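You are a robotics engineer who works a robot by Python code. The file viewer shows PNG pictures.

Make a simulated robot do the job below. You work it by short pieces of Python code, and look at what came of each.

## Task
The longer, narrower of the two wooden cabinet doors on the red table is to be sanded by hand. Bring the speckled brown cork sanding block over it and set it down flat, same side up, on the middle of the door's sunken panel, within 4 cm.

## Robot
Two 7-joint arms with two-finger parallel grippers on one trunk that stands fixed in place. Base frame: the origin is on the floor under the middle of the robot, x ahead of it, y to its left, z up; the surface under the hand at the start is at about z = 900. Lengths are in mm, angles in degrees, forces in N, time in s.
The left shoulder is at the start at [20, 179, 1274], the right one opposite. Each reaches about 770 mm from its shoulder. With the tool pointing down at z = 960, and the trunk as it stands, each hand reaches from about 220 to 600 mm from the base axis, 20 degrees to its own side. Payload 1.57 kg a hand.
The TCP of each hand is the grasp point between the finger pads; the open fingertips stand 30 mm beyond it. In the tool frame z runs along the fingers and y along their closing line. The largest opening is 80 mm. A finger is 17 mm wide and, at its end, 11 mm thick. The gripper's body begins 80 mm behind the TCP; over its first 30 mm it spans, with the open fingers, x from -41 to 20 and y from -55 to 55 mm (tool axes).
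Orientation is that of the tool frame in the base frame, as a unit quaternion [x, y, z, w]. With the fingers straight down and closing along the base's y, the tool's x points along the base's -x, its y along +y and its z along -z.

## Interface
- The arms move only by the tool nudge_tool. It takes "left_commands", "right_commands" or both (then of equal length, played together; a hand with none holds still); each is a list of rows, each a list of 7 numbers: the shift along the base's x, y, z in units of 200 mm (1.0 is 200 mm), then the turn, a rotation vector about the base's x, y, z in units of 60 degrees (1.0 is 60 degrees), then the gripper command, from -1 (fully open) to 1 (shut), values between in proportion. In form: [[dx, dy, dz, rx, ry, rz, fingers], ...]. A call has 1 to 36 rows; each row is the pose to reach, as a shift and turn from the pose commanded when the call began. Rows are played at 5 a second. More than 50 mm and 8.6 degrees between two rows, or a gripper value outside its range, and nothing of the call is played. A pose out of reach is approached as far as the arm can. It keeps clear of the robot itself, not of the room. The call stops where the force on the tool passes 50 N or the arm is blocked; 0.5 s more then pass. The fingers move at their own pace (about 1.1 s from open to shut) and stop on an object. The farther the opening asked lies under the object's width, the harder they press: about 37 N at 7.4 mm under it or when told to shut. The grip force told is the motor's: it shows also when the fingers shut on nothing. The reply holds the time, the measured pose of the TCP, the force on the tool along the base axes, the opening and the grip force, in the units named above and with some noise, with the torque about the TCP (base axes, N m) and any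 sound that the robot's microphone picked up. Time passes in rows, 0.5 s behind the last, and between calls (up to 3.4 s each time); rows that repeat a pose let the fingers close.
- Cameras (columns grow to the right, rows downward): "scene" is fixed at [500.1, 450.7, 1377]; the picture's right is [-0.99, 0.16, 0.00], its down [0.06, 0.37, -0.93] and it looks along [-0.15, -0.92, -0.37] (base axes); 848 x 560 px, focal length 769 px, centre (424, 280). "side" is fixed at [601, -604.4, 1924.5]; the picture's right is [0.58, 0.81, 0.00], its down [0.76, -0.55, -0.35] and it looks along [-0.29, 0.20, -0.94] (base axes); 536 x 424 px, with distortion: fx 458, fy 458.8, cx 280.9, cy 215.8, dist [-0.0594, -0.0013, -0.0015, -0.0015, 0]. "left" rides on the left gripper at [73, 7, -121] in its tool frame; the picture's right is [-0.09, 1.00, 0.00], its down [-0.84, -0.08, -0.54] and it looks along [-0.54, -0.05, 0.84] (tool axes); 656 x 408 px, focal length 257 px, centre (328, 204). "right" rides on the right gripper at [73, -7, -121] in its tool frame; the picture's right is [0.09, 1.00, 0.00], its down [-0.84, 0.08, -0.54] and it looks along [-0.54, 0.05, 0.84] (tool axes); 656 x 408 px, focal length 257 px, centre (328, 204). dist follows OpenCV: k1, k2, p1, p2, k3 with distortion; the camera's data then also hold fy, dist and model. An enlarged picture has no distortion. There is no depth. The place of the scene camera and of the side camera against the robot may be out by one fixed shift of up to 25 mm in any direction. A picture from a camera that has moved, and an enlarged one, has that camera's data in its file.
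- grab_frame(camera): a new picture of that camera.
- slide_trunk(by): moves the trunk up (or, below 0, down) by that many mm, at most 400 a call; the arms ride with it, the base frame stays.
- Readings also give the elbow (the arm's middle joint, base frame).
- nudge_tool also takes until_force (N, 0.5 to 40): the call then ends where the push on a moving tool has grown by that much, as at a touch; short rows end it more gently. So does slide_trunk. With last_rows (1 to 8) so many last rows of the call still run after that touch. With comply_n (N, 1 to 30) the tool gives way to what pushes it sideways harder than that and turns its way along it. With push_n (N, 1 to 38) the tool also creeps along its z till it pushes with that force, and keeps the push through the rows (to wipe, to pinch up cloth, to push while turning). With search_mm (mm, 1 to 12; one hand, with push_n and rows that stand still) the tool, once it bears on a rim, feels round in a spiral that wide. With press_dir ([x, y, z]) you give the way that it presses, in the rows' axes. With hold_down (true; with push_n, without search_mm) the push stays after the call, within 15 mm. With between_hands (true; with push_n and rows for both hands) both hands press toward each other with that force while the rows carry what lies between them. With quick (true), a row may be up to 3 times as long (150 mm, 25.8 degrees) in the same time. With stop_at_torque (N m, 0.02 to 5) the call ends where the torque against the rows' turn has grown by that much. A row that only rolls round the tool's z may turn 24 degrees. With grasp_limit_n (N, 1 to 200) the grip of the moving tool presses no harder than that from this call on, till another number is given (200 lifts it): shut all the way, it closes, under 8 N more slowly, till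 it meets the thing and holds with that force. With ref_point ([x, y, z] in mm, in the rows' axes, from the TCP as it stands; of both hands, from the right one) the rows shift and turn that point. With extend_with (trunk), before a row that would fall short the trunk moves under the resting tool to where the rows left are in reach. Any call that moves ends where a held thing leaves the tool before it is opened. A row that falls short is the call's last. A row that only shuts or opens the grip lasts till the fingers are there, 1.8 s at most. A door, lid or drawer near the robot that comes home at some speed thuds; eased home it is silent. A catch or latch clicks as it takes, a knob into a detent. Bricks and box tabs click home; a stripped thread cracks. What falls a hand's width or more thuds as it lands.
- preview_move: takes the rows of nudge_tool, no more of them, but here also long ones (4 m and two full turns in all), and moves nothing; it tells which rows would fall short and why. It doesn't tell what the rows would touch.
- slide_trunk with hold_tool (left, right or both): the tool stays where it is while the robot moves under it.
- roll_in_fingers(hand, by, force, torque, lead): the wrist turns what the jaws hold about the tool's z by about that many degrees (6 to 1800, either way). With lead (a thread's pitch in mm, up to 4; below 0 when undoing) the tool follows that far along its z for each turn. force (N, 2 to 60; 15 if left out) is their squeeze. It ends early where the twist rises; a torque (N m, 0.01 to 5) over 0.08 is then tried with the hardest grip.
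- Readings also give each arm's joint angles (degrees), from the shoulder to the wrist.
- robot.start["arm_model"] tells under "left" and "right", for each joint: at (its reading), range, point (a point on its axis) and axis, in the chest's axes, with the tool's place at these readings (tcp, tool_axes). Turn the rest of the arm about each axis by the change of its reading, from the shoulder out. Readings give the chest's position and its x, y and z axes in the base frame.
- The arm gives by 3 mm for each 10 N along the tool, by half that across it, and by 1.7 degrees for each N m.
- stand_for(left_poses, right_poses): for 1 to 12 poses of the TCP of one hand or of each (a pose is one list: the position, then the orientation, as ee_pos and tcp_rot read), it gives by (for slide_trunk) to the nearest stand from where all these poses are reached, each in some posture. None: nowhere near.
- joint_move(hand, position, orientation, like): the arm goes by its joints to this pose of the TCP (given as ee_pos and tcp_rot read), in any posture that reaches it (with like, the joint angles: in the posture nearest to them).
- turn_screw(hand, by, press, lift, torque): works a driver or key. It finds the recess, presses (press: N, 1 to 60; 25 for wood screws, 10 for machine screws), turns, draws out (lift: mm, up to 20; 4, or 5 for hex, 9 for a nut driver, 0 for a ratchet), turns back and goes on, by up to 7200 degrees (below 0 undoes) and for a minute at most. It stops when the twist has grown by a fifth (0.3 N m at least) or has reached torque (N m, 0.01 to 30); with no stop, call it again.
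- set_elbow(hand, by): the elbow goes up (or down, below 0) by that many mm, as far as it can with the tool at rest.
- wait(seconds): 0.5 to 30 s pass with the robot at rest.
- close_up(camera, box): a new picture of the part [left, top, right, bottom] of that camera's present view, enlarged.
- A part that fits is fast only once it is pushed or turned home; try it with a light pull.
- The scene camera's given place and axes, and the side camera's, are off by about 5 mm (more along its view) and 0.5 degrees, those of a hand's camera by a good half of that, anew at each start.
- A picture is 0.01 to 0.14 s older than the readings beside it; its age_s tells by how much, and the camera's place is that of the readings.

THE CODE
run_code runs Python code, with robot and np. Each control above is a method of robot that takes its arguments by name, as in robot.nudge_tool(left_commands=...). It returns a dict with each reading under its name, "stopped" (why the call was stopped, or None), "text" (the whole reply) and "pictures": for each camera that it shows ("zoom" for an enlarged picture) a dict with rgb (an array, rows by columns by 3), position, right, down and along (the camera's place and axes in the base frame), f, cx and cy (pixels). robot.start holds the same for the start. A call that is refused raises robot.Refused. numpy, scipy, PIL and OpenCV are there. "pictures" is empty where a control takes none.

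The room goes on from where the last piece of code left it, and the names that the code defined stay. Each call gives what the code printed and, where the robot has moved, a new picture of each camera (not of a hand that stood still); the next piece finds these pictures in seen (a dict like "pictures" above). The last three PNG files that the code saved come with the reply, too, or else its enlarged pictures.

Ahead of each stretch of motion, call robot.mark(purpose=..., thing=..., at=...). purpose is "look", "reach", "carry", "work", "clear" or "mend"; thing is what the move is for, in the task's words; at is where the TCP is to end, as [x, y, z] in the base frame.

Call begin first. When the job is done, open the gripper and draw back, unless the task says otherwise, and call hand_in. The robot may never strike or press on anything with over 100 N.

Request:
begin()

```text
The code runs in /workdir/runs/start0.
time_s: 0.0
left_ee_pos: [461.9, -35.8, 1216.4]
left_tcp_rot: [0.0, 1.0, 0.0, 0.001]
left_ft_force: [-0.5, 0.9, 0.5]
left_torque: [-0.01, 0.01, -0.03]
left_width: 80.1
left_grip_force: 0.0
left_joint angles: [102.1, 3.3, -76.9, 60.0, -86.2, 107.8, -121.3]
left_elbow: [307.0, 166.1, 1339.4]
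right_ee_pos: [243.5, -318.9, 1132.6]
right_tcp_rot: [0.0, 1.0, 0.001, -0.001]
right_ft_force: [-0.6, -0.3, 0.0]
right_torque: [0.01, -0.01, 0.01]
right_width: 80.1
right_grip_force: 0.1
right_joint angles: [-8.1, 83.0, 28.2, 133.9, 99.0, -109.2, 43.2]
right_elbow: [41.7, -469.0, 1249.9]
trunk travel left (down, up): [-328.0, 242.0]
chest position: [0.7, -0.1, 1274.3]
chest axes: [[1.0, -0.0004, 0.0], [0.0004, 1.0, 0.0], [0.0, 0.0, 1.0]]
at 0 s; pictures: scene, right, left, side
```

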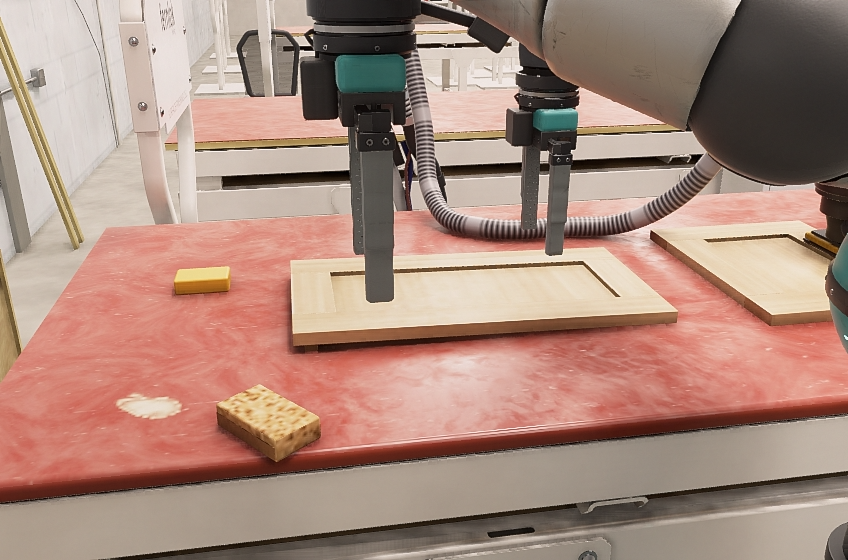

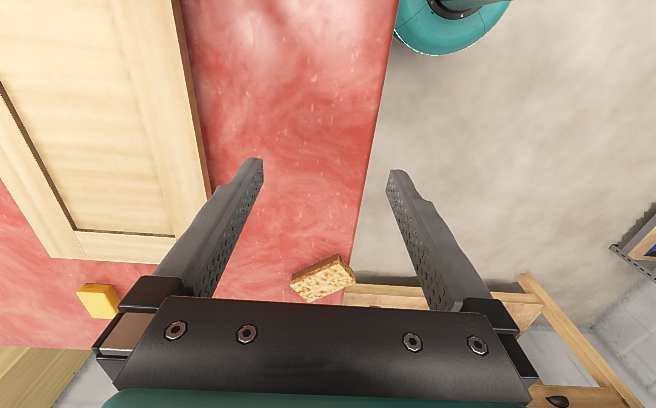

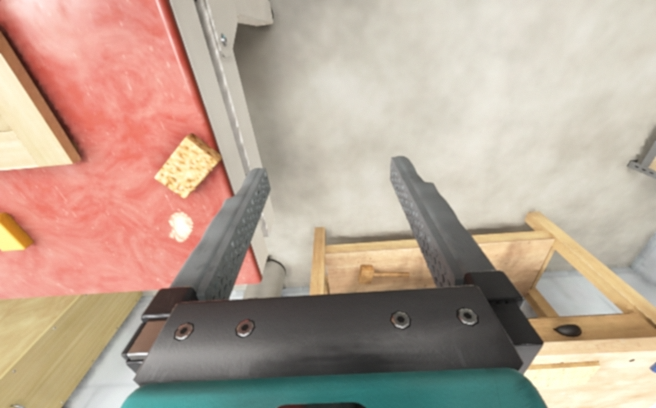

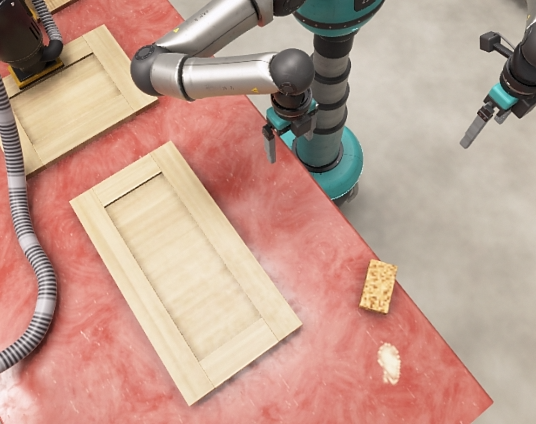

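```python
import cv2
from PIL import Image
S=robot.start
print(S.keys())
for k,p in S['pictures'].items():
    print(k,{a:(b if a!='rgb' else b.shape) for a,b in p.items()})
print(S['arm_model'])
z1=robot.close_up(camera='scene',box=[190,360,350,480])
z2=robot.close_up(camera='side',box=[335,245,425,330])
z3=robot.close_up(camera='left',box=[135,120,245,210])
for z in (z1,z2,z3):
    print({a:(b if a!='rgb' else b.shape) for a,b in z['pictures']['zoom'].items()})
```

```text
dict_keys(['stopped', 'text', 'time_s', 'left_ee_pos', 'left_tcp_rot', 'left_ft_force', 'left_torque', 'left_width', 'left_grip_force', 'left_joint angles', 'left_elbow', 'right_ee_pos', 'right_tcp_rot', 'right_ft_force', 'right_torque', 'right_width', 'right_grip_force', 'right_joint angles', 'right_elbow', 'trunk travel left (down, up)', 'chest position', 'chest axes', 'pictures', 'arm_model'])
scene {'position': array([ 500.1,  450.7, 1377. ]), 'right': array([-0.9863,  0.1647,  0.    ]), 'down': array([ 0.061 ,  0.3654, -0.9288]), 'along': array([-0.153 , -0.9162, -0.3705]), 'f': 769.3, 'cx': 424.0, 'cy': 280.0, 'age_s': 0.087, 'rgb': (560, 848, 3)}
right {'position': array([ 172. , -324.8, 1252.6]), 'right': array([-9.120e-02,  9.959e-01, -4.000e-04]), 'down': array([0.8368, 0.0768, 0.5421]), 'along': array([ 0.5398,  0.049 , -0.8403]), 'f': 256.8, 'cx': 328.0, 'cy': 204.0, 'age_s': 0.085, 'rgb': (408, 656, 3)}
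left {'position': array([ 388.2,  -28.7, 1337.2]), 'right': array([9.230e-02, 9.957e-01, 3.000e-04]), 'down': array([ 0.8361, -0.0776,  0.543 ]), 'along': array([ 0.5407, -0.0499, -0.8398]), 'f': 256.8, 'cx': 328.0, 'cy': 204.0, 'age_s': 0.072, 'rgb': (408, 656, 3)}
side {'position': array([ 601. , -604.4, 1924.5]), 'right': array([0.5824, 0.8129, 0.    ]), 'down': array([ 0.7612, -0.5453, -0.351 ]), 'along': array([-0.2853,  0.2044, -0.9364]), 'f': 458.0, 'cx': 280.9, 'cy': 215.8, 'fy': 458.8, 'dist': array([-0.0594, -0.0013, -0.0015, -0.0015,  0.    ]), 'model': 'radial', 'age_s': 0.078, 'rgb': (424, 536, 3)}
{'left': {'at': [102.09, 3.33, -76.91, 60.03, -86.15, 107.82, -121.3], 'range': [[-66.0, 170.0], [-23.0, 147.0], [-147.0, 147.0], [2.0, 144.0], [-164.0, 164.0], [-115.0, 115.0], [-172.0, 172.0]], 'point': [[20.0, 113.2, 0.0], [20.0, 179.2, 0.0], [105.3, 184.3, 18.3], [304.5, 168.6, 67.5], [370.8, 113.8, 95.7], [461.2, -34.9, 151.7], [461.3, -34.9, 96.7]], 'axis': [[0.0, -1.0, 0.0], [-0.2094, 0.0, 0.9778], [-0.9762, -0.058, -0.209], [0.2168, -0.2261, -0.9497], [-0.4944, 0.8134, -0.3065], [0.8544, 0.5196, 0.0007], [-0.0009, 0.0002, 1.0]], 'slides': [False, False, False, False, False, False, False], 'tcp': [461.4, -34.9, -58.3], 'tool_axes': [[-1.0, 0.0, -0.0009], [0.0, 1.0, -0.0002], [0.0009, -0.0002, -1.0]]}, 'right': {'at': [-8.06, 82.97, 28.18, 133.89, 99.03, -109.24, 43.18], 'range': [[-66.0, 170.0], [-23.0, 147.0], [-147.0, 147.0], [2.0, 144.0], [-164.0, 164.0], [-115.0, 115.0], [-172.0, 172.0]], 'point': [[20.0, -113.2, 0.0], [20.0, -179.2, 0.0], [18.5, -265.9, -10.6], [41.6, -469.9, -25.7], [118.8, -435.6, 6.9], [244.7, -317.5, 67.1], [244.7, -317.5, 12.1]], 'axis': [[0.0, -1.0, 0.0], [-0.9901, 0.0, 0.1403], [-0.0172, -0.9925, -0.1213], [-0.3448, -0.108, 0.9325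], [0.6883, 0.6464, 0.3293], [0.6844, -0.7291, 0.0004], [0.0002, -0.0004, -1.0]], 'slides': [False, False, False, False, False, False, False], 'tcp': [244.7, -317.6, -142.9], 'tool_axes': [[-1.0, -0.0003, -0.0002], [-0.0003, 1.0, -0.0004], [0.0002, -0.0004, -1.0]]}}
{'position': array([ 500.1,  450.7, 1377. ]), 'right': array([-0.9863,  0.1647,  0.    ]), 'down': array([ 0.061 ,  0.3654, -0.9288]), 'along': array([-0.153 , -0.9162, -0.3705]), 'f': 3590.0, 'cx': 1142.7, 'cy': -373.3, 'age_s': 0.087, 'rgb': (560, 848, 3)}
{'position': array([ 601. , -604.4, 1924.5]), 'right': array([0.5824, 0.8129, 0.    ]), 'down': array([ 0.7612, -0.5453, -0.351 ]), 'along': array([-0.2853,  0.2044, -0.9364]), 'f': 2236.8, 'cx': -220.6, 'cy': -142.6, 'age_s': 0.078, 'rgb': (421, 536, 3)}
{'position': array([ 388.2,  -28.7, 1337.2]), 'right': array([9.230e-02, 9.957e-01, 3.000e-04]), 'down': array([ 0.8361, -0.0776,  0.543 ]), 'along': array([ 0.5407, -0.0499, -0.8398]), 'f': 1164.1, 'cx': 953.6, 'cy': 380.8, 'age_s': 0.072, 'rgb': (408, 656, 3)}
at 0 s; pictures: 002_zoom.png, 003_zoom.png, 004_zoom.png
```

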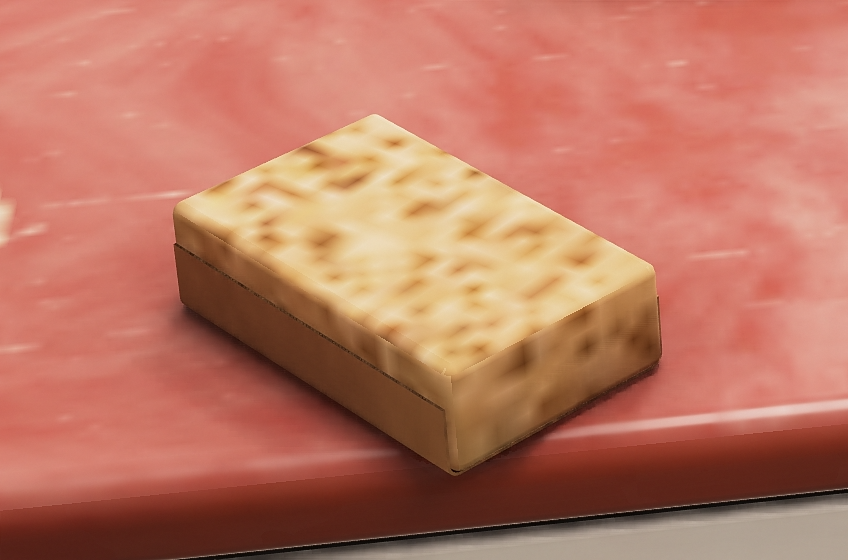

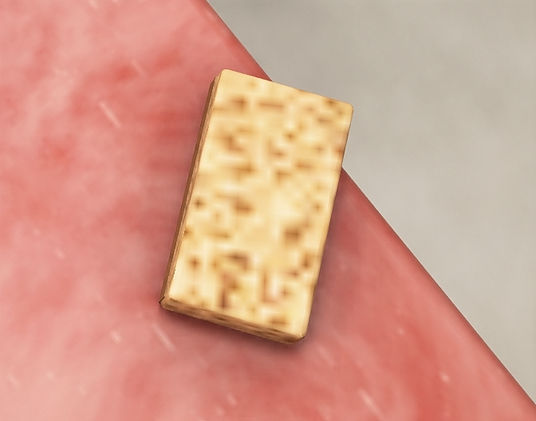

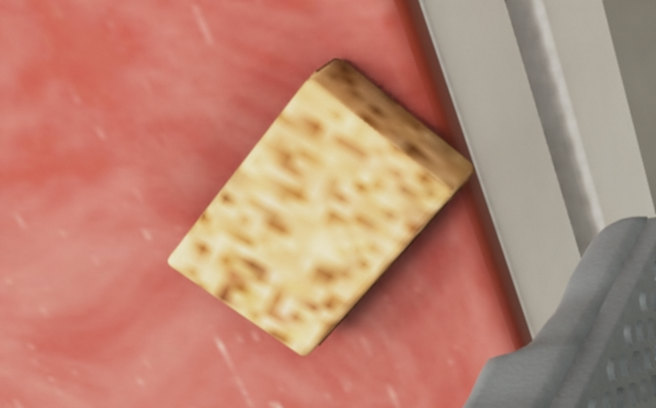

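```python
def ray(p,uv):
    u,v=uv
    if 'dist' in p:
        K=np.array([[p['f'],0,p['cx']],[0,p['fy'],p['cy']],[0,0,1]])
        x,y=cv2.undistortPoints(np.array([[[u,v]]],float),K,np.array(p['dist']))[0,0]
    else:
        x=(u-p['cx'])/p['f'];y=(v-p['cy'])/p['f']
    d=p['along']+x*p['right']+y*p['down']
    return np.array(p['position'],float),d/np.linalg.norm(d)
def tri(rs):
    A=np.zeros((3,3));b=np.zeros(3)
    for o,d in rs:
        M=np.eye(3)-np.outer(d,d);A+=M;b+=M@o
    X=np.linalg.solve(A,b)
    return X,[round(float(np.linalg.norm(np.cross(X-o,d))),1) for o,d in rs]
def onz(p,uv,z):
    o,d=ray(p,uv);return o+d*(z-o[2])/d[2]
def proj(p,X):
    v=np.array(X)-p['position'];z=v@p['along']
    return np.array([p['cx']+p['f']*(v@p['right'])/z,p['cy']+p['f']*(v@p['down'])/z])
np.set_printoptions(precision=1,suppress=True)
Z1,Z2,Z3=[z['pictures']['zoom'] for z in (z1,z2,z3)]
c1=[(375,113),(655,266),(450,377),(174,208)]
c2=[(165,297),(221,69),(353,104),(303,338)]
c3=[(168,261),(313,78),(456,187),(303,356)]
for i in range(4):
    print(tri([ray(Z1,c1[i]),ray(Z2,c2[i])]),tri([ray(Z1,c1[i]),ray(Z2,c2[i]),ray(Z3,c3[i])]))
z4=robot.close_up(camera='right',box=[275,240,375,315]);Z4=z4['pictures']['zoom']
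z5=robot.close_up(camera='scene',box=[270,200,700,400]);Z5=z5['pictures']['zoom']
z6=robot.close_up(camera='side',box=[40,125,340,415]);Z6=z6['pictures']['zoom']
```

```text
(array([ 563.1, -368.8,  925.8]), [2.9, 2.9]) (array([ 565.3, -364.8,  924.2]), [6.3, 3.4, 7.4])
(array([ 496.5, -282.1,  927. ]), [3.3, 3.3]) (array([ 498.6, -277.7,  925.7]), [6.6, 3.9, 7.3])
(array([ 543.9, -243.8,  926.9]), [3.9, 3.9]) (array([ 545.4, -239.3,  925.9]), [6.6, 4.2, 6.5])
(array([ 611.1, -330.9,  925.3]), [4.3, 4.3]) (array([ 613. , -327.2,  924.6]), [7.0, 3.7, 6.3])
at 0 s; pictures: 005_zoom.png, 006_zoom.png, 007_zoom.png
```

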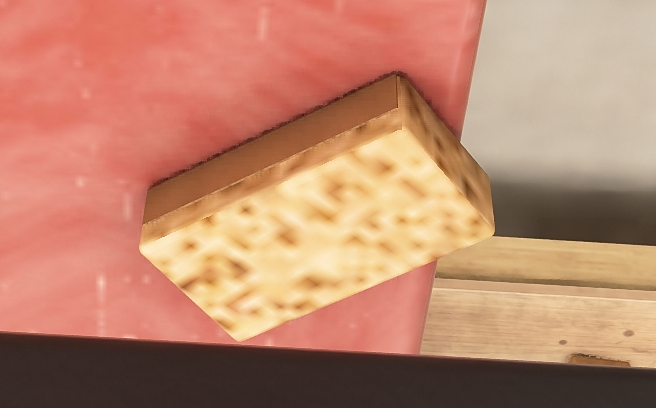

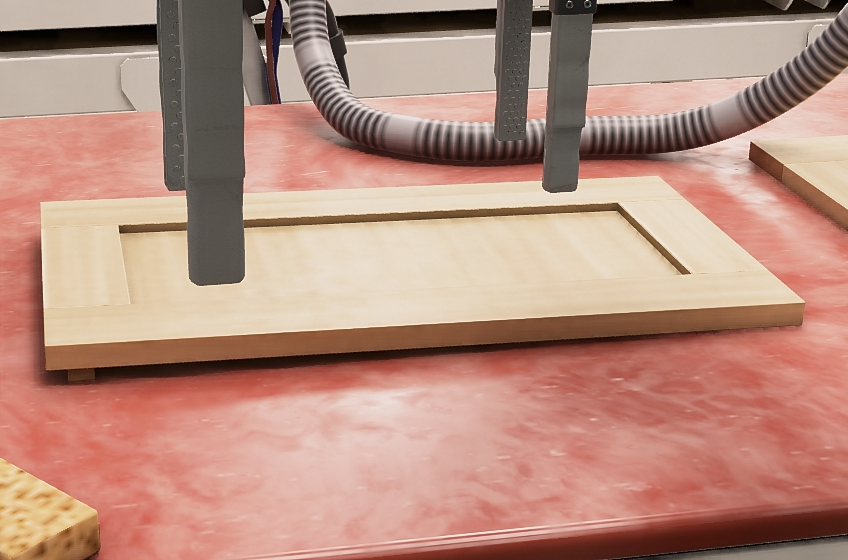

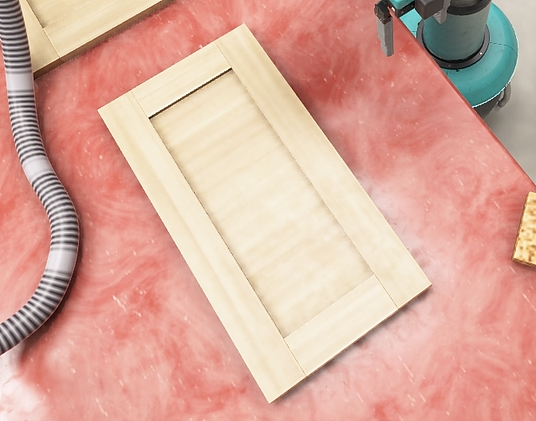

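```python
o5=[(40,202),(659,176),(805,302),(45,347)];o6=[(271,403),(98,110),(245,23),(431,285)]
i5=[(119,225),(617,203),(692,274),(130,304)];i6=[(283,338),(149,118),(232,67),(374,274)]
O=[];I=[]
for a,b in zip(o5,o6):
    r=tri([ray(Z5,a),ray(Z6,b)]);print(r);O.append(r[0])
for a,b in zip(i5,i6):
    r=tri([ray(Z5,a),ray(Z6,b)]);print(r);I.append(r[0])
O=np.array(O);I=np.array(I);print(O.mean(0),I.mean(0))
c4=[(139,247),(404,126),(494,233),(240,343)]
for i in range(4):
    print(tri([ray(Z3,c3[i]),ray(Z4,c4[i])]))
P=S['pictures']
print('door2',[onz(P['side'],uv,920) for uv in [(104,25),(158,98),(27,174)]],[onz(P['scene'],uv,920) for uv in [(651,231),(773,316),(800,221)]])
z7=robot.close_up(camera='scene',box=[280,250,440,370]);Z7=z7['pictures']['zoom']
z8=robot.close_up(camera='scene',box=[560,210,848,350]);Z8=z8['pictures']['zoom']
z9=robot.close_up(camera='side',box=[0,0,230,190]);Z9=z9['pictures']['zoom']
```

```text
(array([ 523.9, -776.5,  930.6]), [2.1, 2.1])
(array([ -29.5, -775.5,  922.1]), [1.2, 1.2])
(array([ -28.6, -491. ,  922.8]), [1.1, 1.1])
(array([ 523.1, -495.1,  928.2]), [3.0, 3.0])
(array([ 459.8, -716.4,  928.6]), [1.3, 1.3])
(array([  33.4, -713. ,  922.9]), [1.1, 1.1])
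(array([  32.7, -553.2,  923.3]), [1.1, 1.1])
(array([ 460.9, -555.5,  929. ]), [1.9, 1.9])
[ 247.2 -634.5  925.9] [ 246.7 -634.5  925.9]
(array([ 570.3, -359.3,  925.2]), [2.1, 2.1])
(array([ 504.3, -273.6,  924.1]), [1.9, 1.9])
(array([ 551. , -236.3,  924.9]), [3.0, 3.0])
(array([ 616.5, -321.5,  927.8]), [2.0, 2.0])
door2 [array([-464.4, -456.8,  920. ]), array([-158.1, -455. ,  920. ]), array([-158.9, -830.6,  920. ])] [array([-157.4, -857. ,  920. ]), array([-159.6, -459.4,  920. ]), array([-476.8, -868.3,  920. ])]
at 0 s; pictures: 008_zoom.png, 009_zoom.png, 010_zoom.png
```

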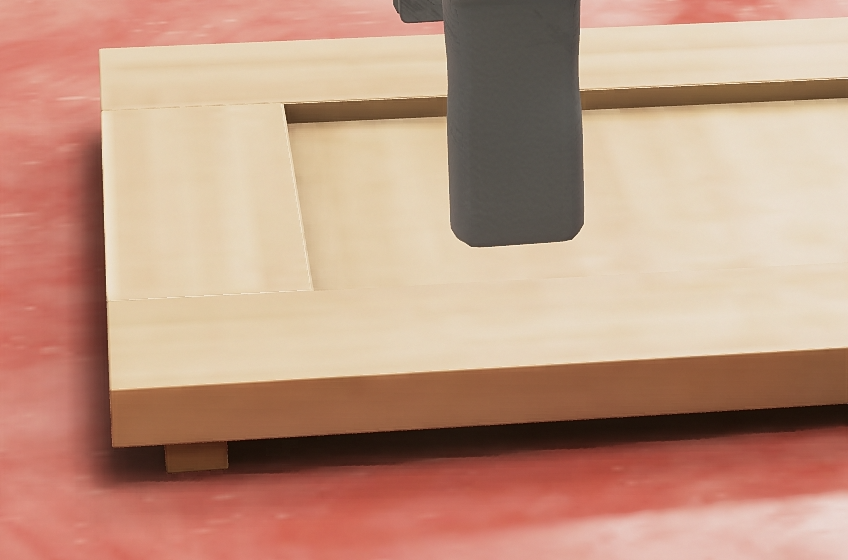

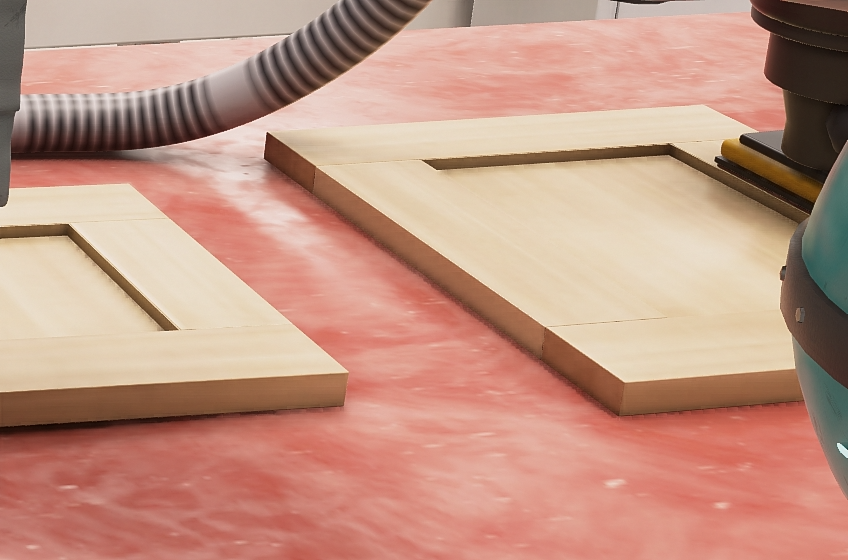

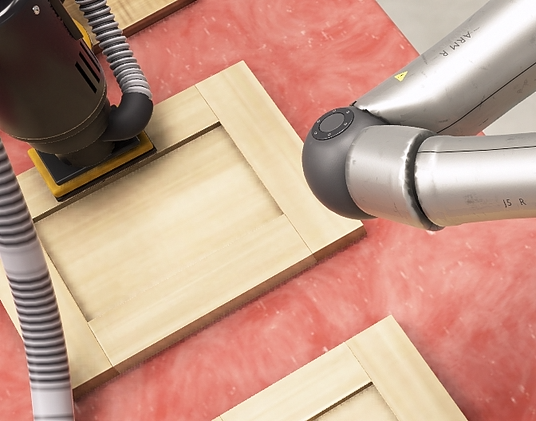

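```python
from scipy.spatial.transform import Rotation as R
from scipy.optimize import least_squares
def drop(p,uvtop,uvbot,ztop):
    T=onz(p,uvtop,ztop)
    r=least_squares(lambda h:proj(p,T-np.array([0,0,h[0]]))-np.array(uvbot),[20])
    return T,r.x,r.fun
print('block',drop(Z1,(450,377),(456,474),926),drop(Z1,(174,208),(182,304),926),drop(Z1,(655,266),(661,360),926),drop(Z4,(404,126),(398,72),925))
print('door thick',drop(Z7,(110,390),(113,447),930),drop(Z8,(347,373),(344,406),921))
print('recess',drop(Z7,(284,103),(286,124),929))
print('strip',drop(Z7,(164,444),(166,472),910))
# door in right hand camera
print('door via right cam',[onz(P['right'],uv,929) for uv in [(52,258),(75,230),(175,236)]])
print('door via left cam',[onz(P['left'],uv,929) for uv in [(73,163)]])
R0=R.from_quat([0,1,0,0])
def ori(yaw,tilt):
    # tilt>0: the fingers lean away from the camera side (wrist toward the robot)
    return R.from_euler('z',yaw,degrees=True)*R.from_euler('y',-tilt,degrees=True)*R0
cur=np.array(S['right_ee_pos']);curR=R.from_quat(S['right_tcp_rot'])
def row(p,Rr,g,p0,Rp0):
    return list((np.array(p)-p0)/200)+list((Rr*Rp0.inv()).as_rotvec(degrees=True)/60)+[g]
for tilt in (0,10,15,20):
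    Rg=ori(-52.4,tilt);zt=Rg.apply([0,0,1])
    G=np.array([560.5,-297.7,914])-zt*20
    Rp=ori(0,tilt+1);Pp=np.array([252,-628,933])-Rp.apply([0,0,1])*20
    poses=[(G+[0,0,80],Rg),(G,Rg),(G+[0,0,80],Rg),(Pp+[0,0,60],Rp),(Pp,Rp),(Pp+[0,0,120],Rp)]
    print(tilt,zt,robot.preview_move(right_commands=[row(p,r,-1,cur,curR) for p,r in poses])['text'])
    print(robot.stand_for(right_poses=[list(p)+list(r.as_quat()) for p,r in poses])['text'])
z=robot.close_up(camera='side',box=[10,0,110,70])
```

```text
block (array([ 540.1, -245.5,  926. ]), array([25.6]), array([ 2.3, -0.2])) (array([ 606.6, -329.8,  926. ]), array([26.9]), array([ 3.2, -0.4])) (array([ 493.2, -284.4,  926. ]), array([25.9]), array([-0.4,  0. ])) (array([ 505.7, -274.8,  925. ]), array([25.2]), array([ 3.3, -0.2]))
door thick (array([ 520.2, -493.1,  930. ]), array([18.2]), array([ 1.1, -0.1])) (array([ -31. , -494.3,  921. ]), array([17.8]), array([-1.5, -0.2]))
recess (array([ 459. , -716.2,  929. ]), array([7.8]), array([-0.9,  0. ]))
strip (array([ 506. , -496.4,  910. ]), array([9.1]), array([-0.1,  0. ]))
door via right cam [array([ 534.8, -772.9,  929. ]), array([ 466.5, -705.8,  929. ]), array([ 464.6, -548.8,  929. ])]
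door via left cam [array([ 527.2, -480.7,  929. ])]
0 [ 0.  0. -1.] right hand would fall short: row 1, 2, 3, 4 (row 1: joint 1, 2 at its end (1 is at the shoulder); short by 60.0 mm and 9.0 degrees; another posture of the arm reaches the last pose; with extend_with the robot looks for a place from which the rows are in reach)
by: None
10 [ 0.1 -0.1 -1. ] right hand would fall short: row 1, 2, 3, 4 (row 1: joint 1, 2 at its end (1 is at the shoulder); short by 44.0 mm and 7.0 degrees; another posture of the arm reaches the last pose; with extend_with the robot looks for a place from which the rows are in reach)
by: -100.0
15 [ 0.2 -0.2 -1. ] right hand would fall short: row 1, 2, 3 (row 1: joint 1, 2 at its end (1 is at the shoulder); short by 39.0 mm and 6.0 degrees; another posture of the arm reaches the last pose; with extend_with the robot looks for a place from which the rows are in reach)
by: -100.0
20 [ 0.2 -0.3 -0.9] right hand would fall short: row 1, 2, 3 (row 1: joint 1, 2 at its end (1 is at the shoulder); short by 35.0 mm and 6.0 degrees; another posture of the arm reaches the last pose; with extend_with the robot looks for a place from which the rows are in reach)
by: -100.0
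at 0 s; pictures: scene, side, 019_zoom.png
```

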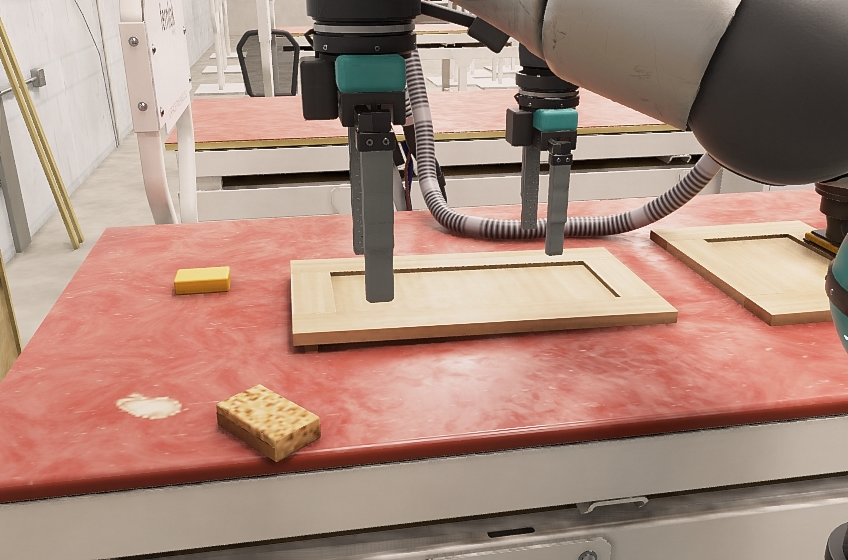

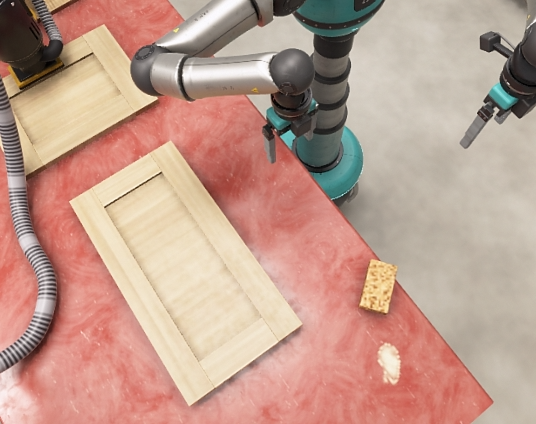

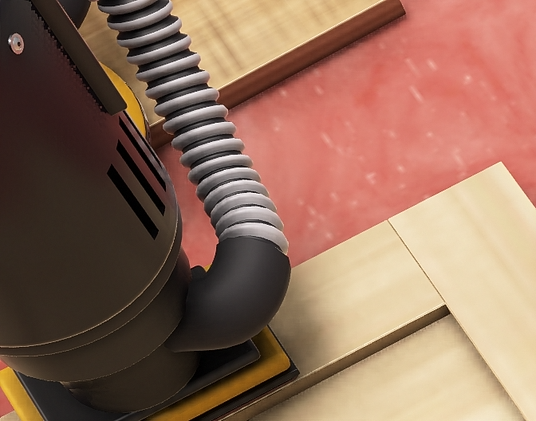

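```python
AM=S['arm_model']['right']
def fk(q,chest=np.array([0.7,-0.1,1274.3]),AM=AM):
    Rt=np.eye(3);t=np.zeros(3);pts=[]
    for i in range(7):
        p=np.array(AM['point'][i]);a=np.array(AM['axis'][i]);a=a/np.linalg.norm(a)
        pts.append(Rt@p+t+chest)
        Ri=R.from_rotvec(a*np.radians(q[i]-AM['at'][i])).as_matrix()
        t=t+Rt@(p-Ri@p);Rt=Rt@Ri
    return Rt@np.array(AM['tcp'])+t+chest,R.from_matrix(Rt@np.array(AM['tool_axes']).T),np.array(pts)
lo=np.array(AM['range'])[:,0];hi=np.array(AM['range'])[:,1]
def ik(p,Rr,q0,chest=np.array([0.7,-0.1,1274.3]),w=0.01):
    def f(q):
        a,b,_=fk(q,chest);return np.r_[a-p,(b*Rr.inv()).as_rotvec(degrees=True)*4,w*(q-q0)]
    r=least_squares(f,np.clip(q0,lo+1,hi-1),bounds=(lo,hi));return r.x,np.linalg.norm(r.fun[:6])
qs=np.array(S['right_joint angles'])
print(fk(qs)[0],fk(qs)[1].as_quat())
for tilt in (0,10,15,20,25):
    Rg=ori(-52.4,tilt);zt=Rg.apply([0,0,1])
    G=np.array([560.5,-297.7,914])-zt*20
    for nm,p in (('pre',G-zt*80),('G',G),('up',G+[0,0,70])):
        q,e=ik(p,Rg,np.array([60,35,-40,60,90,-100,60.]))
        print(tilt,nm,q,round(e,1),'elbow',fk(q)[2][3],'wrist d',round(np.linalg.norm(fk(q)[2][5]-fk(q)[2][1])),robot.stand_for(right_poses=[list(p)+list(Rg.as_quat())])['text'])
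    for yaw in (0,-52):
        Rp=ori(yaw,tilt+1);Pp=np.array([252,-628,933])-Rp.apply([0,0,1])*20
        q2,e=ik(Pp,Rp,q);print('   place',yaw,q2,round(e,1),fk(q2)[2][3],robot.stand_for(right_poses=[list(Pp)+list(Rp.as_quat())])['text'])
```

```text
[ 245.5 -317.7 1131.4] [ 0.  1. -0.  0.]
0 pre [ 77.1  25.4 -60.1  31.   63.3 -92.   54.4] 0.0 elbow [ 290.7 -281.9 1227.2] wrist d 555 by: None
0 G [ 73.8  17.  -63.4  11.6  65.7 -78.5  45.7] 3.6 elbow [ 298.8 -240.4 1206.8] wrist d 563 by: None
0 up [ 76.4  24.9 -60.3  29.7  63.3 -90.7  53.9] 0.0 elbow [ 291.  -279.3 1223.5] wrist d 556 by: None
   place 0 [ 53.8  88.9 -79.6  59.2 103.9 -66.9 -32.6] 0.0 [  50.6 -470.  1258.7] by: -100.0
   place -52 [ 54.3  89.1 -80.   60.2 102.6 -66.7  20.6] 0.0 [  50.  -470.1 1259.3] by: -100.0
10 pre [ 69.2  33.3 -58.3  59.   55.3 -94.   70.7] 0.0 elbow [ 266.  -319.  1197.1] wrist d 516 by: 0.0
10 G [ 65.2  28.4 -61.3  44.7  54.4 -81.2  65.3] 0.0 elbow [ 269.6 -296.1 1174.1] wrist d 540 by: -100.0
10 up [ 70.1  32.  -59.3  53.   55.4 -91.1  67.3] 0.0 elbow [ 270.1 -312.7 1199.3] wrist d 527 by: 0.0
   place 0 [ 61.7  95.7 -92.8  66.4 113.6 -54.1 -37.1] 0.0 [  19.4 -471.9 1273.4] by: -100.0
   place -52 [ 58.3  96.9 -88.2  76.2  95.1 -52.8  32. ] 0.0 [  15.4 -471.9 1278.6] by: -100.0
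15 pre [ 66.6  34.8 -58.4  67.3  50.7 -94.6  76.2] 0.0 elbow [ 258.6 -325.9 1187.4] wrist d 498 by: 0.0
15 G [ 62.8  30.5 -61.5  52.8  49.2 -81.3  71.2] 0.0 elbow [ 261.2 -305.7 1165.6] wrist d 527 by: -100.0
15 up [ 68.   33.6 -59.5  60.2  51.  -91.1  72. ] 0.0 elbow [ 263.4 -320.2 1191.5] wrist d 513 by: 0.0
   place 0 [  70.2   98.6 -102.1   69.   117.2  -49.1  -40.5] 0.0 [   3.7 -471.4 1274.1] by: -100.0
   place -52 [ 58.8  99.8 -90.6  82.5  88.8 -46.6  38.9] 0.0 [   2.1 -471.1 1285.2] by: -100.0
20 pre [ 64.3  35.7 -59.   74.1  45.8 -95.4  81. ] 0.0 elbow [ 253.  -329.4 1178.7] wrist d 481 by: 0.0
20 G [ 60.7  31.8 -62.   58.9  43.8 -81.5  76.2] 0.0 elbow [ 254.7 -311.4 1158.4] wrist d 516 by: -100.0
20 up [ 66.1  34.7 -59.9  66.1  46.2 -91.1  76.1] 0.0 elbow [ 258.  -325.1 1184.5] wrist d 501 by: -100.0
   place 0 [  84.4  101.9 -114.1   70.9  117.9  -46.2  -43.6] 0.0 [ -14.8 -469.7 1266.1] by: -100.0
   place -52 [ 57.5 102.1 -91.9  88.   80.7 -40.8  47.3] 0.0 [  -7.9 -470.  1291.4] by: 0.0
25 pre [ 62.3  36.  -60.   79.5  40.6 -96.3  85.3] 0.0 elbow [ 248.7 -330.6 1170.4] wrist d 467 by: -100.0
25 G [ 58.9  32.5 -62.7  63.8  38.2 -81.9  80.8] 0.0 elbow [ 249.4 -314.6 1151.7] wrist d 506 by: -100.0
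25 up [ 64.4  35.5 -60.7  70.9  41.3 -91.4  79.8] 0.0 elbow [ 253.6 -328.1 1178.1] wrist d 489 by: -100.0
   place 0 [ 109.4  108.5 -128.2   72.2  109.3  -49.1  -44.3] 0.0 [ -40.7 -462.6 1234.1] by: -100.0
   place -52 [ 54.4 103.8 -92.1  92.7  70.2 -35.3  58.4] 0.0 [ -14.2 -468.9 1298. ] by: 0.0
at 0 s; pictures: scene, side
```

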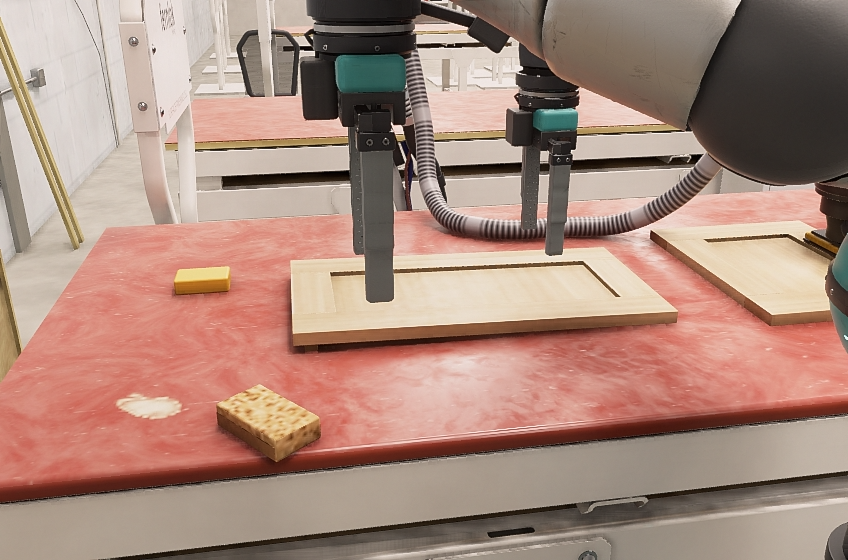

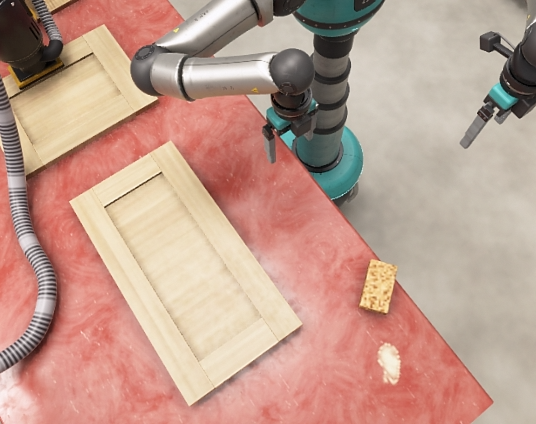

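```python
def seq(tilt,yaw):
    Rg=ori(-52.4,tilt);zt=Rg.apply([0,0,1])
    G=np.array([560.5,-297.7,914])-zt*22
    Rp=R.from_euler('y',-1,degrees=True)*ori(yaw,tilt);Pp=np.array([252,-628,932])-Rp.apply([0,0,1])*22
    return [(G-zt*75,Rg),(G,Rg),(G+[0,0,70],Rg),(Pp+[0,0,55],Rp),(Pp,Rp),(Pp-Rp.apply([0,0,1])*110,Rp)]
for tilt in (12,15):
  for via in [None,([330,-310,1030],0.3),([330,-280,1040],0.3),([300,-310,1010],0.2),([380,-260,1040],0.5)]:
    for yaw in (0,-52.4):
        ps=seq(tilt,yaw)
        if via: ps=[(np.array(via[0]),ori(-52.4*via[1],tilt*via[1]))]+ps
        print(tilt,via,yaw,robot.preview_move(right_commands=[row(p,r,-1,cur,curR) for p,r in ps])['text'])
q1,_=ik(*seq(15,0)[0],np.array([60,35,-40,60,90,-100,60.]))
for s in np.linspace(0,1,9):
    a,b,pts=fk(qs+(q1-qs)*s);print(a,b.apply([0,0,1]),pts[3])
```

```text
12 None 0 right hand would fall short: row 1, 2, 3, 4 (row 1: joint 1, 2 at its end (1 is at the shoulder); short by 39.0 mm and 6.0 degrees; another posture of the arm reaches the last pose; with extend_with the robot looks for a place from which the rows are in reach)
12 None -52.4 right hand would fall short: row 1, 2, 3, 4 (row 1: joint 1, 2 at its end (1 is at the shoulder); short by 39.0 mm and 6.0 degrees; another posture of the arm reaches the last pose; with extend_with the robot looks for a place from which the rows are in reach)
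12 ([330, -310, 1030], 0.3) 0 every row is in reach
12 ([330, -310, 1030], 0.3) -52.4 every row is in reach
12 ([330, -280, 1040], 0.3) 0 right hand would fall short: row 2, 3, 4, 5 (row 2: joint 1, 2 at its end (1 is at the shoulder); short by 40.0 mm and 7.0 degrees; another posture of the arm reaches the last pose; with extend_with the robot looks for a place from which the rows are in reach)
12 ([330, -280, 1040], 0.3) -52.4 right hand would fall short: row 2, 3, 4, 5 (row 2: joint 1, 2 at its end (1 is at the shoulder); short by 40.0 mm and 7.0 degrees; another posture of the arm reaches the last pose; with extend_with the robot looks for a place from which the rows are in reach)
12 ([300, -310, 1010], 0.2) 0 right hand would fall short: row 2, 3, 4, 5 (row 2: joint 1, 2 at its end (1 is at the shoulder); short by 42.0 mm and 7.0 degrees; another posture of the arm reaches the last pose; with extend_with the robot looks for a place from which the rows are in reach)
12 ([300, -310, 1010], 0.2) -52.4 right hand would fall short: row 2, 3, 4, 5 (row 2: joint 1, 2 at its end (1 is at the shoulder); short by 42.0 mm and 7.0 degrees; another posture of the arm reaches the last pose; with extend_with the robot looks for a place from which the rows are in reach)
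12 ([380, -260, 1040], 0.5) 0 right hand would fall short: row 2, 3, 4, 5 (row 2: joint 1, 2 at its end (1 is at the shoulder); short by 41.0 mm and 6.0 degrees; another posture of the arm reaches the last pose; with extend_with the robot looks for a place from which the rows are in reach)
12 ([380, -260, 1040], 0.5) -52.4 right hand would fall short: row 2, 3, 4, 5 (row 2: joint 1, 2 at its end (1 is at the shoulder); short by 41.0 mm and 6.0 degrees; another posture of the arm reaches the last pose; with extend_with the robot looks for a place from which the rows are in reach)
15 None 0 right hand would fall short: row 1, 2, 3, 4 (row 1: joint 1, 2 at its end (1 is at the shoulder); short by 35.0 mm and 6.0 degrees; another posture of the arm reaches the last pose; with extend_with the robot looks for a place from which the rows are in reach)
15 None -52.4 right hand would fall short: row 1, 2, 3, 4 (row 1: joint 1, 2 at its end (1 is at the shoulder); short by 35.0 mm and 6.0 degrees; another posture of the arm reaches the last pose; with extend_with the robot looks for a place from which the rows are in reach)
15 ([330, -310, 1030], 0.3) 0 every row is in reach
15 ([330, -310, 1030], 0.3) -52.4 every row is in reach
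15 ([330, -280, 1040], 0.3) 0 right hand would fall short: row 2, 3, 4, 5 (row 2: joint 1, 2 at its end (1 is at the shoulder); short by 37.0 mm and 6.0 degrees; another posture of the arm reaches the last pose; with extend_with the robot looks for a place from which the rows are in reach)
15 ([330, -280, 1040], 0.3) -52.4 right hand would fall short: row 2, 3, 4, 5 (row 2: joint 1, 2 at its end (1 is at the shoulder); short by 37.0 mm and 6.0 degrees; another posture of the arm reaches the last pose; with extend_with the robot looks for a place from which the rows are in reach)
15 ([300, -310, 1010], 0.2) 0 every row is in reach
15 ([300, -310, 1010], 0.2) -52.4 every row is in reach
15 ([380, -260, 1040], 0.5) 0 right hand would fall short: row 2, 3, 4, 5 (row 2: joint 1, 2 at its end (1 is at the shoulder); short by 37.0 mm and 6.0 degrees; another posture of the arm reaches the last pose; with extend_with the robot looks for a place from which the rows are in reach)
15 ([380, -260, 1040], 0.5) -52.4 right hand would fall short: row 2, 3, 4, 5 (row 2: joint 1, 2 at its end (1 is at the shoulder); short by 37.0 mm and 6.0 degrees; another posture of the arm reaches the last pose; with extend_with the robot looks for a place from which the rows are in reach)
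[ 245.5 -317.7 1131.4] [ 0. -0. -1.] [  42.3 -470.  1248.7]
[ 281.2 -331.3 1111.8] [ 0.   0.1 -1. ] [  49.  -465.  1217.4]
[ 317.1 -338.9 1086. ] [ 0.1  0.2 -1. ] [  65.2 -455.6 1188.9]
[ 354.  -337.7 1057.2] [ 0.1  0.2 -1. ] [  89.9 -442.1 1165.8]
[ 391.6 -327.8 1029.4] [ 0.1  0.2 -1. ] [ 121.  -424.8 1150.6]
[ 429.5 -312.2 1006.7] [ 0.1  0.2 -1. ] [ 156.2 -403.9 1144.6]
[ 467.4 -295.4  992.9] [ 0.1  0.1 -1. ] [ 192.7 -380.  1148.8]
[ 505.8 -282.6  991.8] [ 0.1 -0.  -1. ] [ 227.7 -353.7 1163. ]
[ 545.2 -277.8 1007.7] [ 0.2 -0.2 -1. ] [ 258.5 -325.5 1186.5]
at 0 s; pictures: scene, side
```

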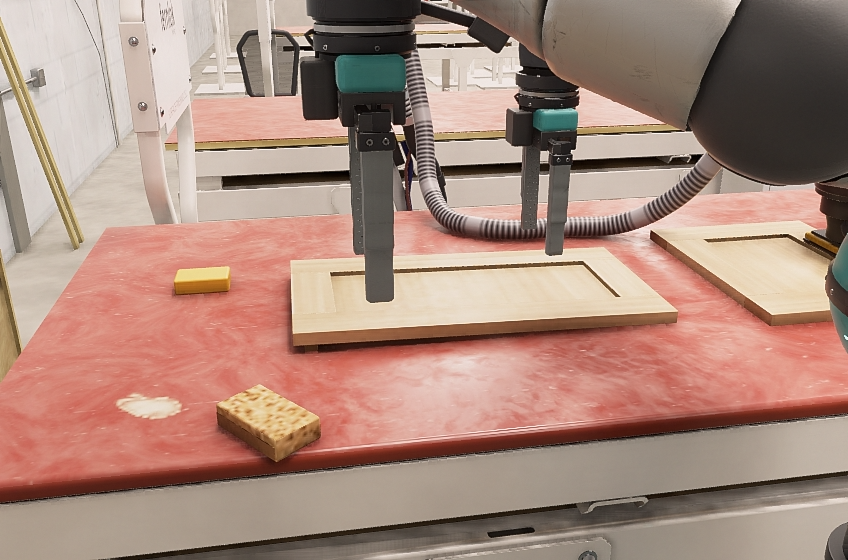

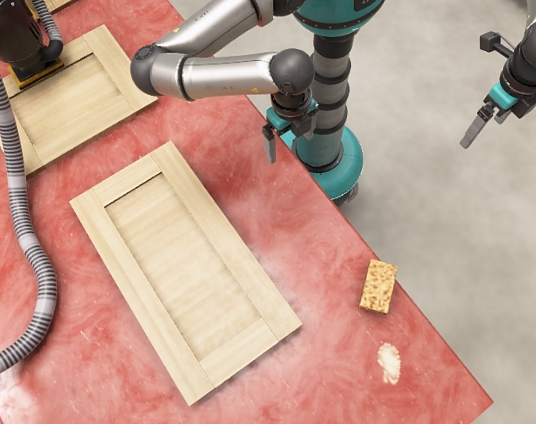

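```python
Rg=ori(-52.0,15);zt=Rg.apply([0,0,1])
G=np.array([559.5,-298.5,914])-zt*22
pre=G-zt*85
q1,e=ik(pre,Rg,np.array([60,35,-40,60,90,-100,60.]));print(q1,e,pre)
robot.mark(purpose='reach',thing='cork sanding block',at=[float(x) for x in G])
r=robot.joint_move(hand='right',position=[float(x) for x in pre],orientation=[float(x) for x in Rg.as_quat()],like=[float(x) for x in q1])
print(r['text'])
```

```text
[ 66.8  35.4 -58.   68.8  51.  -95.7  76.2] 0.0015183379012936775 [ 542.5 -276.7 1017.4]
time_s: 3.0
left_ee_pos: [461.5, -33.7, 1214.8]
left_tcp_rot: [0.0, 1.0, 0.0, 0.001]
left_ft_force: [0.2, -0.2, 0.3]
left_torque: [0.04, -0.01, 0.02]
left_width: 80.1
left_grip_force: 0.0
left_joint angles: [102.2, 3.3, -76.9, 59.9, -86.1, 107.9, -121.4]
left_elbow: [301.3, 167.9, 1338.1]
right_ee_pos: [542.8, -277.2, 1017.9]
right_tcp_rot: [0.436, 0.891, -0.057, 0.116]
right_ft_force: [-0.4, 0.4, -0.7]
right_torque: [0.03, 0.02, 0.02]
right_width: 80.1
right_grip_force: 0.1
right_joint angles: [66.3, 34.6, -56.1, 68.0, 49.7, -96.6, 75.3]
right_elbow: [257.7, -323.5, 1184.9]
trunk travel left (down, up): [-328.0, 242.0]
chest position: [0.2, -0.7, 1272.7]
chest axes: [[1.0, 0.0, 0.0], [0.0, 1.0, 0.0001], [0.0, -0.0001, 1.0]]
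at 3 s; pictures: scene, right, side
```

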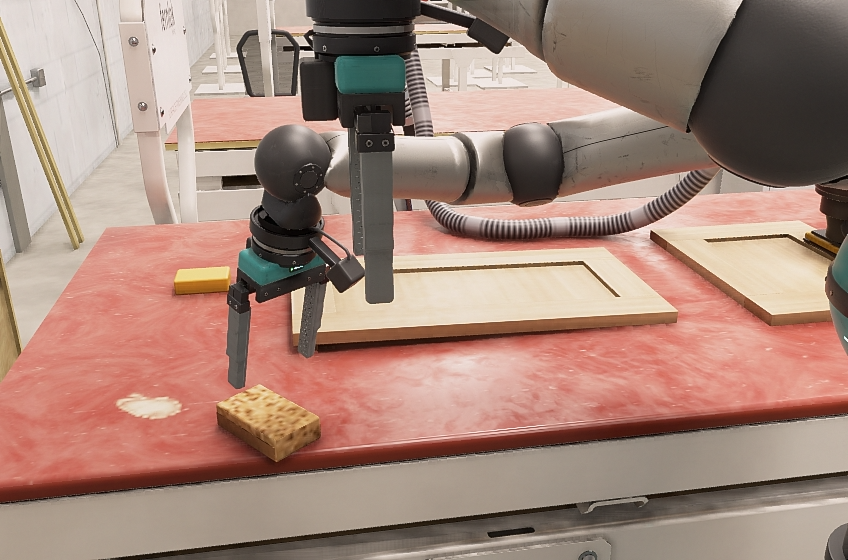

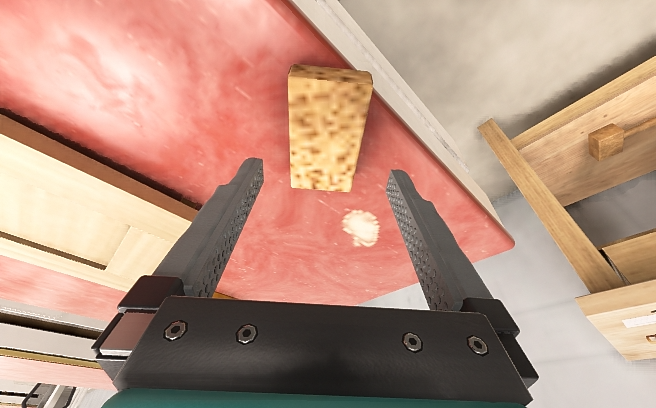

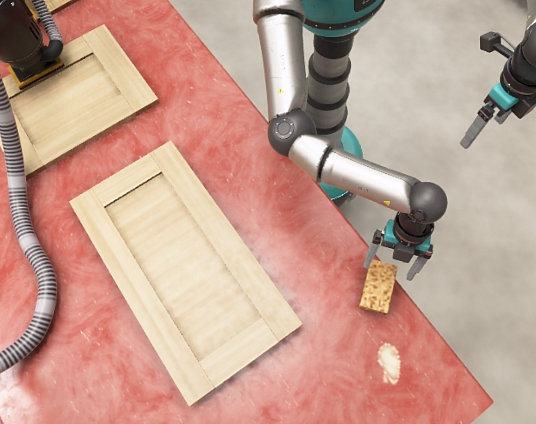

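```python
za=robot.close_up(camera='right',box=[215,55,445,200]);ZA=za['pictures']['zoom']
zb=robot.close_up(camera='scene',box=[190,320,370,470]);ZB=zb['pictures']['zoom']
```

```text
at 3 s; pictures: 070_zoom.png, 071_zoom.png
```

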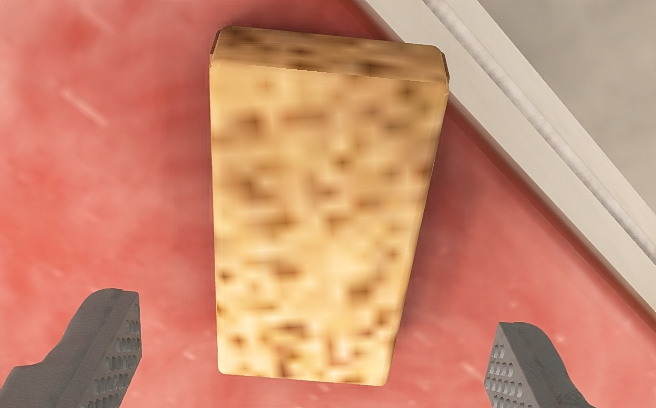

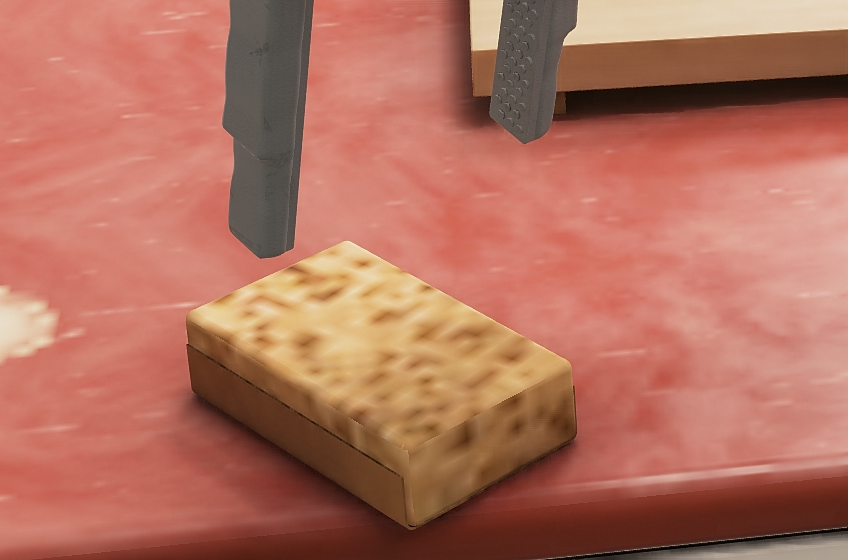

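```python
ca=[(218,373),(209,61),(449,82),(386,386)]
for i in range(4):
    print(tri([ray(ZA,ca[i]),ray(Z4,c4[i]),ray(Z3,c3[i])]),onz(ZA,ca[i],926))
C=np.array([onz(ZA,c,926) for c in ca]);cen=C.mean(0)
L=(C[0]-C[1]+C[3]-C[2])/2;W=(C[2]-C[1]+C[3]-C[0])/2
print(cen,np.linalg.norm(L),np.linalg.norm(W),np.degrees(np.arctan2(L[1],L[0])),np.degrees(np.arctan2(W[1],W[0]))-90)
pm=np.array(r['right_ee_pos']);Rm=R.from_quat(r['right_tcp_rot'])
for s in (-1,1):
    tip=pm+Rm.apply([0,40*s,30]);print('tip',tip,proj(ZA,tip),proj(ZB,tip))
print('block in tool',Rm.inv().apply(C-pm))
```

```text
(array([ 569. , -359.6,  927.4]), [2.5, 1.0, 3.4]) [ 570.4 -364.1  926. ]
(array([ 503.1, -274.6,  925.9]), [2.6, 1.3, 3.3]) [ 502.5 -277.3  926. ]
(array([ 550.7, -237.2,  925.3]), [1.8, 2.4, 3.6]) [ 550.5 -238.9  926. ]
(array([ 616. , -321.9,  928.9]), [1.6, 1.3, 2.8]) [ 619.1 -325.8  926. ]
[ 560.6 -301.5  926. ] 110.48209586736237 61.7119409597149 -51.821604663043885 -51.61458736282077
tip [ 515.9 -307.8  988.9] [141.1 316.6] [479. 140.]
tip [ 579.1 -258.7  988.9] [487.6 345.7] [246.1 240.4]
block in tool [[-59.1 -31.5 110.8]
 [ 47.4 -31.9  82.5]
 [ 48.3  29.6  82.3]
 [-58.8  30.5 110.7]]
at 3 s; pictures: none, as the robot has not moved
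```

```python
G=np.array([560.3,-299.7,916])-zt*21
def ease(n):
    s=np.arange(1,n+1)/n;return s*s*(3-2*s)
rows=[row(pre+(G-pre)*s,Rg,-1,pre,Rg) for s in ease(7)]+[row(G,Rg,-1,pre,Rg),row(G,Rg,1,pre,Rg)]
pv=robot.preview_move(right_commands=rows)['text'];print(G,pv)
if 'every row is in reach' in pv:
    robot.mark(purpose='reach',thing='cork sanding block',at=[float(x) for x in G])
    r=robot.nudge_tool(right_commands=rows,grasp_limit_n=25)
    print(r['text'])
```

```text
[ 557.  -295.4  936.3] every row is in reach
time_s: 6.0
left_ee_pos: [461.4, -33.7, 1214.9]
left_tcp_rot: [0.0, 1.0, 0.0, 0.001]
left_ft_force: [0.0, 0.7, 0.5]
left_mean force: [-0.3, -0.09, 0.01]
left_torque: [0.0, 0.0, 0.0]
left_width: 80.1
left_grip_force: 0.1
left_joint angles: [102.2, 3.3, -76.9, 59.9, -86.1, 107.9, -121.4]
left_elbow: [304.6, 169.5, 1341.1]
right_ee_pos: [557.3, -295.1, 936.2]
right_tcp_rot: [0.435, 0.891, -0.056, 0.119]
right_ft_force: [0.5, -0.4, 0.8]
right_mean force: [0.04, 0.06, 0.06]
right_torque: [-0.06, 0.01, 0.01]
right_width: 61.1
right_grip_force: 22.4
right_joint angles: [61.1, 30.3, -56.8, 53.5, 46.0, -82.9, 69.5]
right_elbow: [260.0, -304.9, 1156.8]
right joints allow a turn about the tool's z of: [110.0, -250.0]
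trunk travel left (down, up): [-328.0, 242.0]
chest position: [0.2, -0.6, 1272.7]
chest axes: [[1.0, 0.0, 0.0], [0.0, 1.0, 0.0], [0.0, 0.0, 1.0]]
at 6 s; pictures: scene, right, side
```

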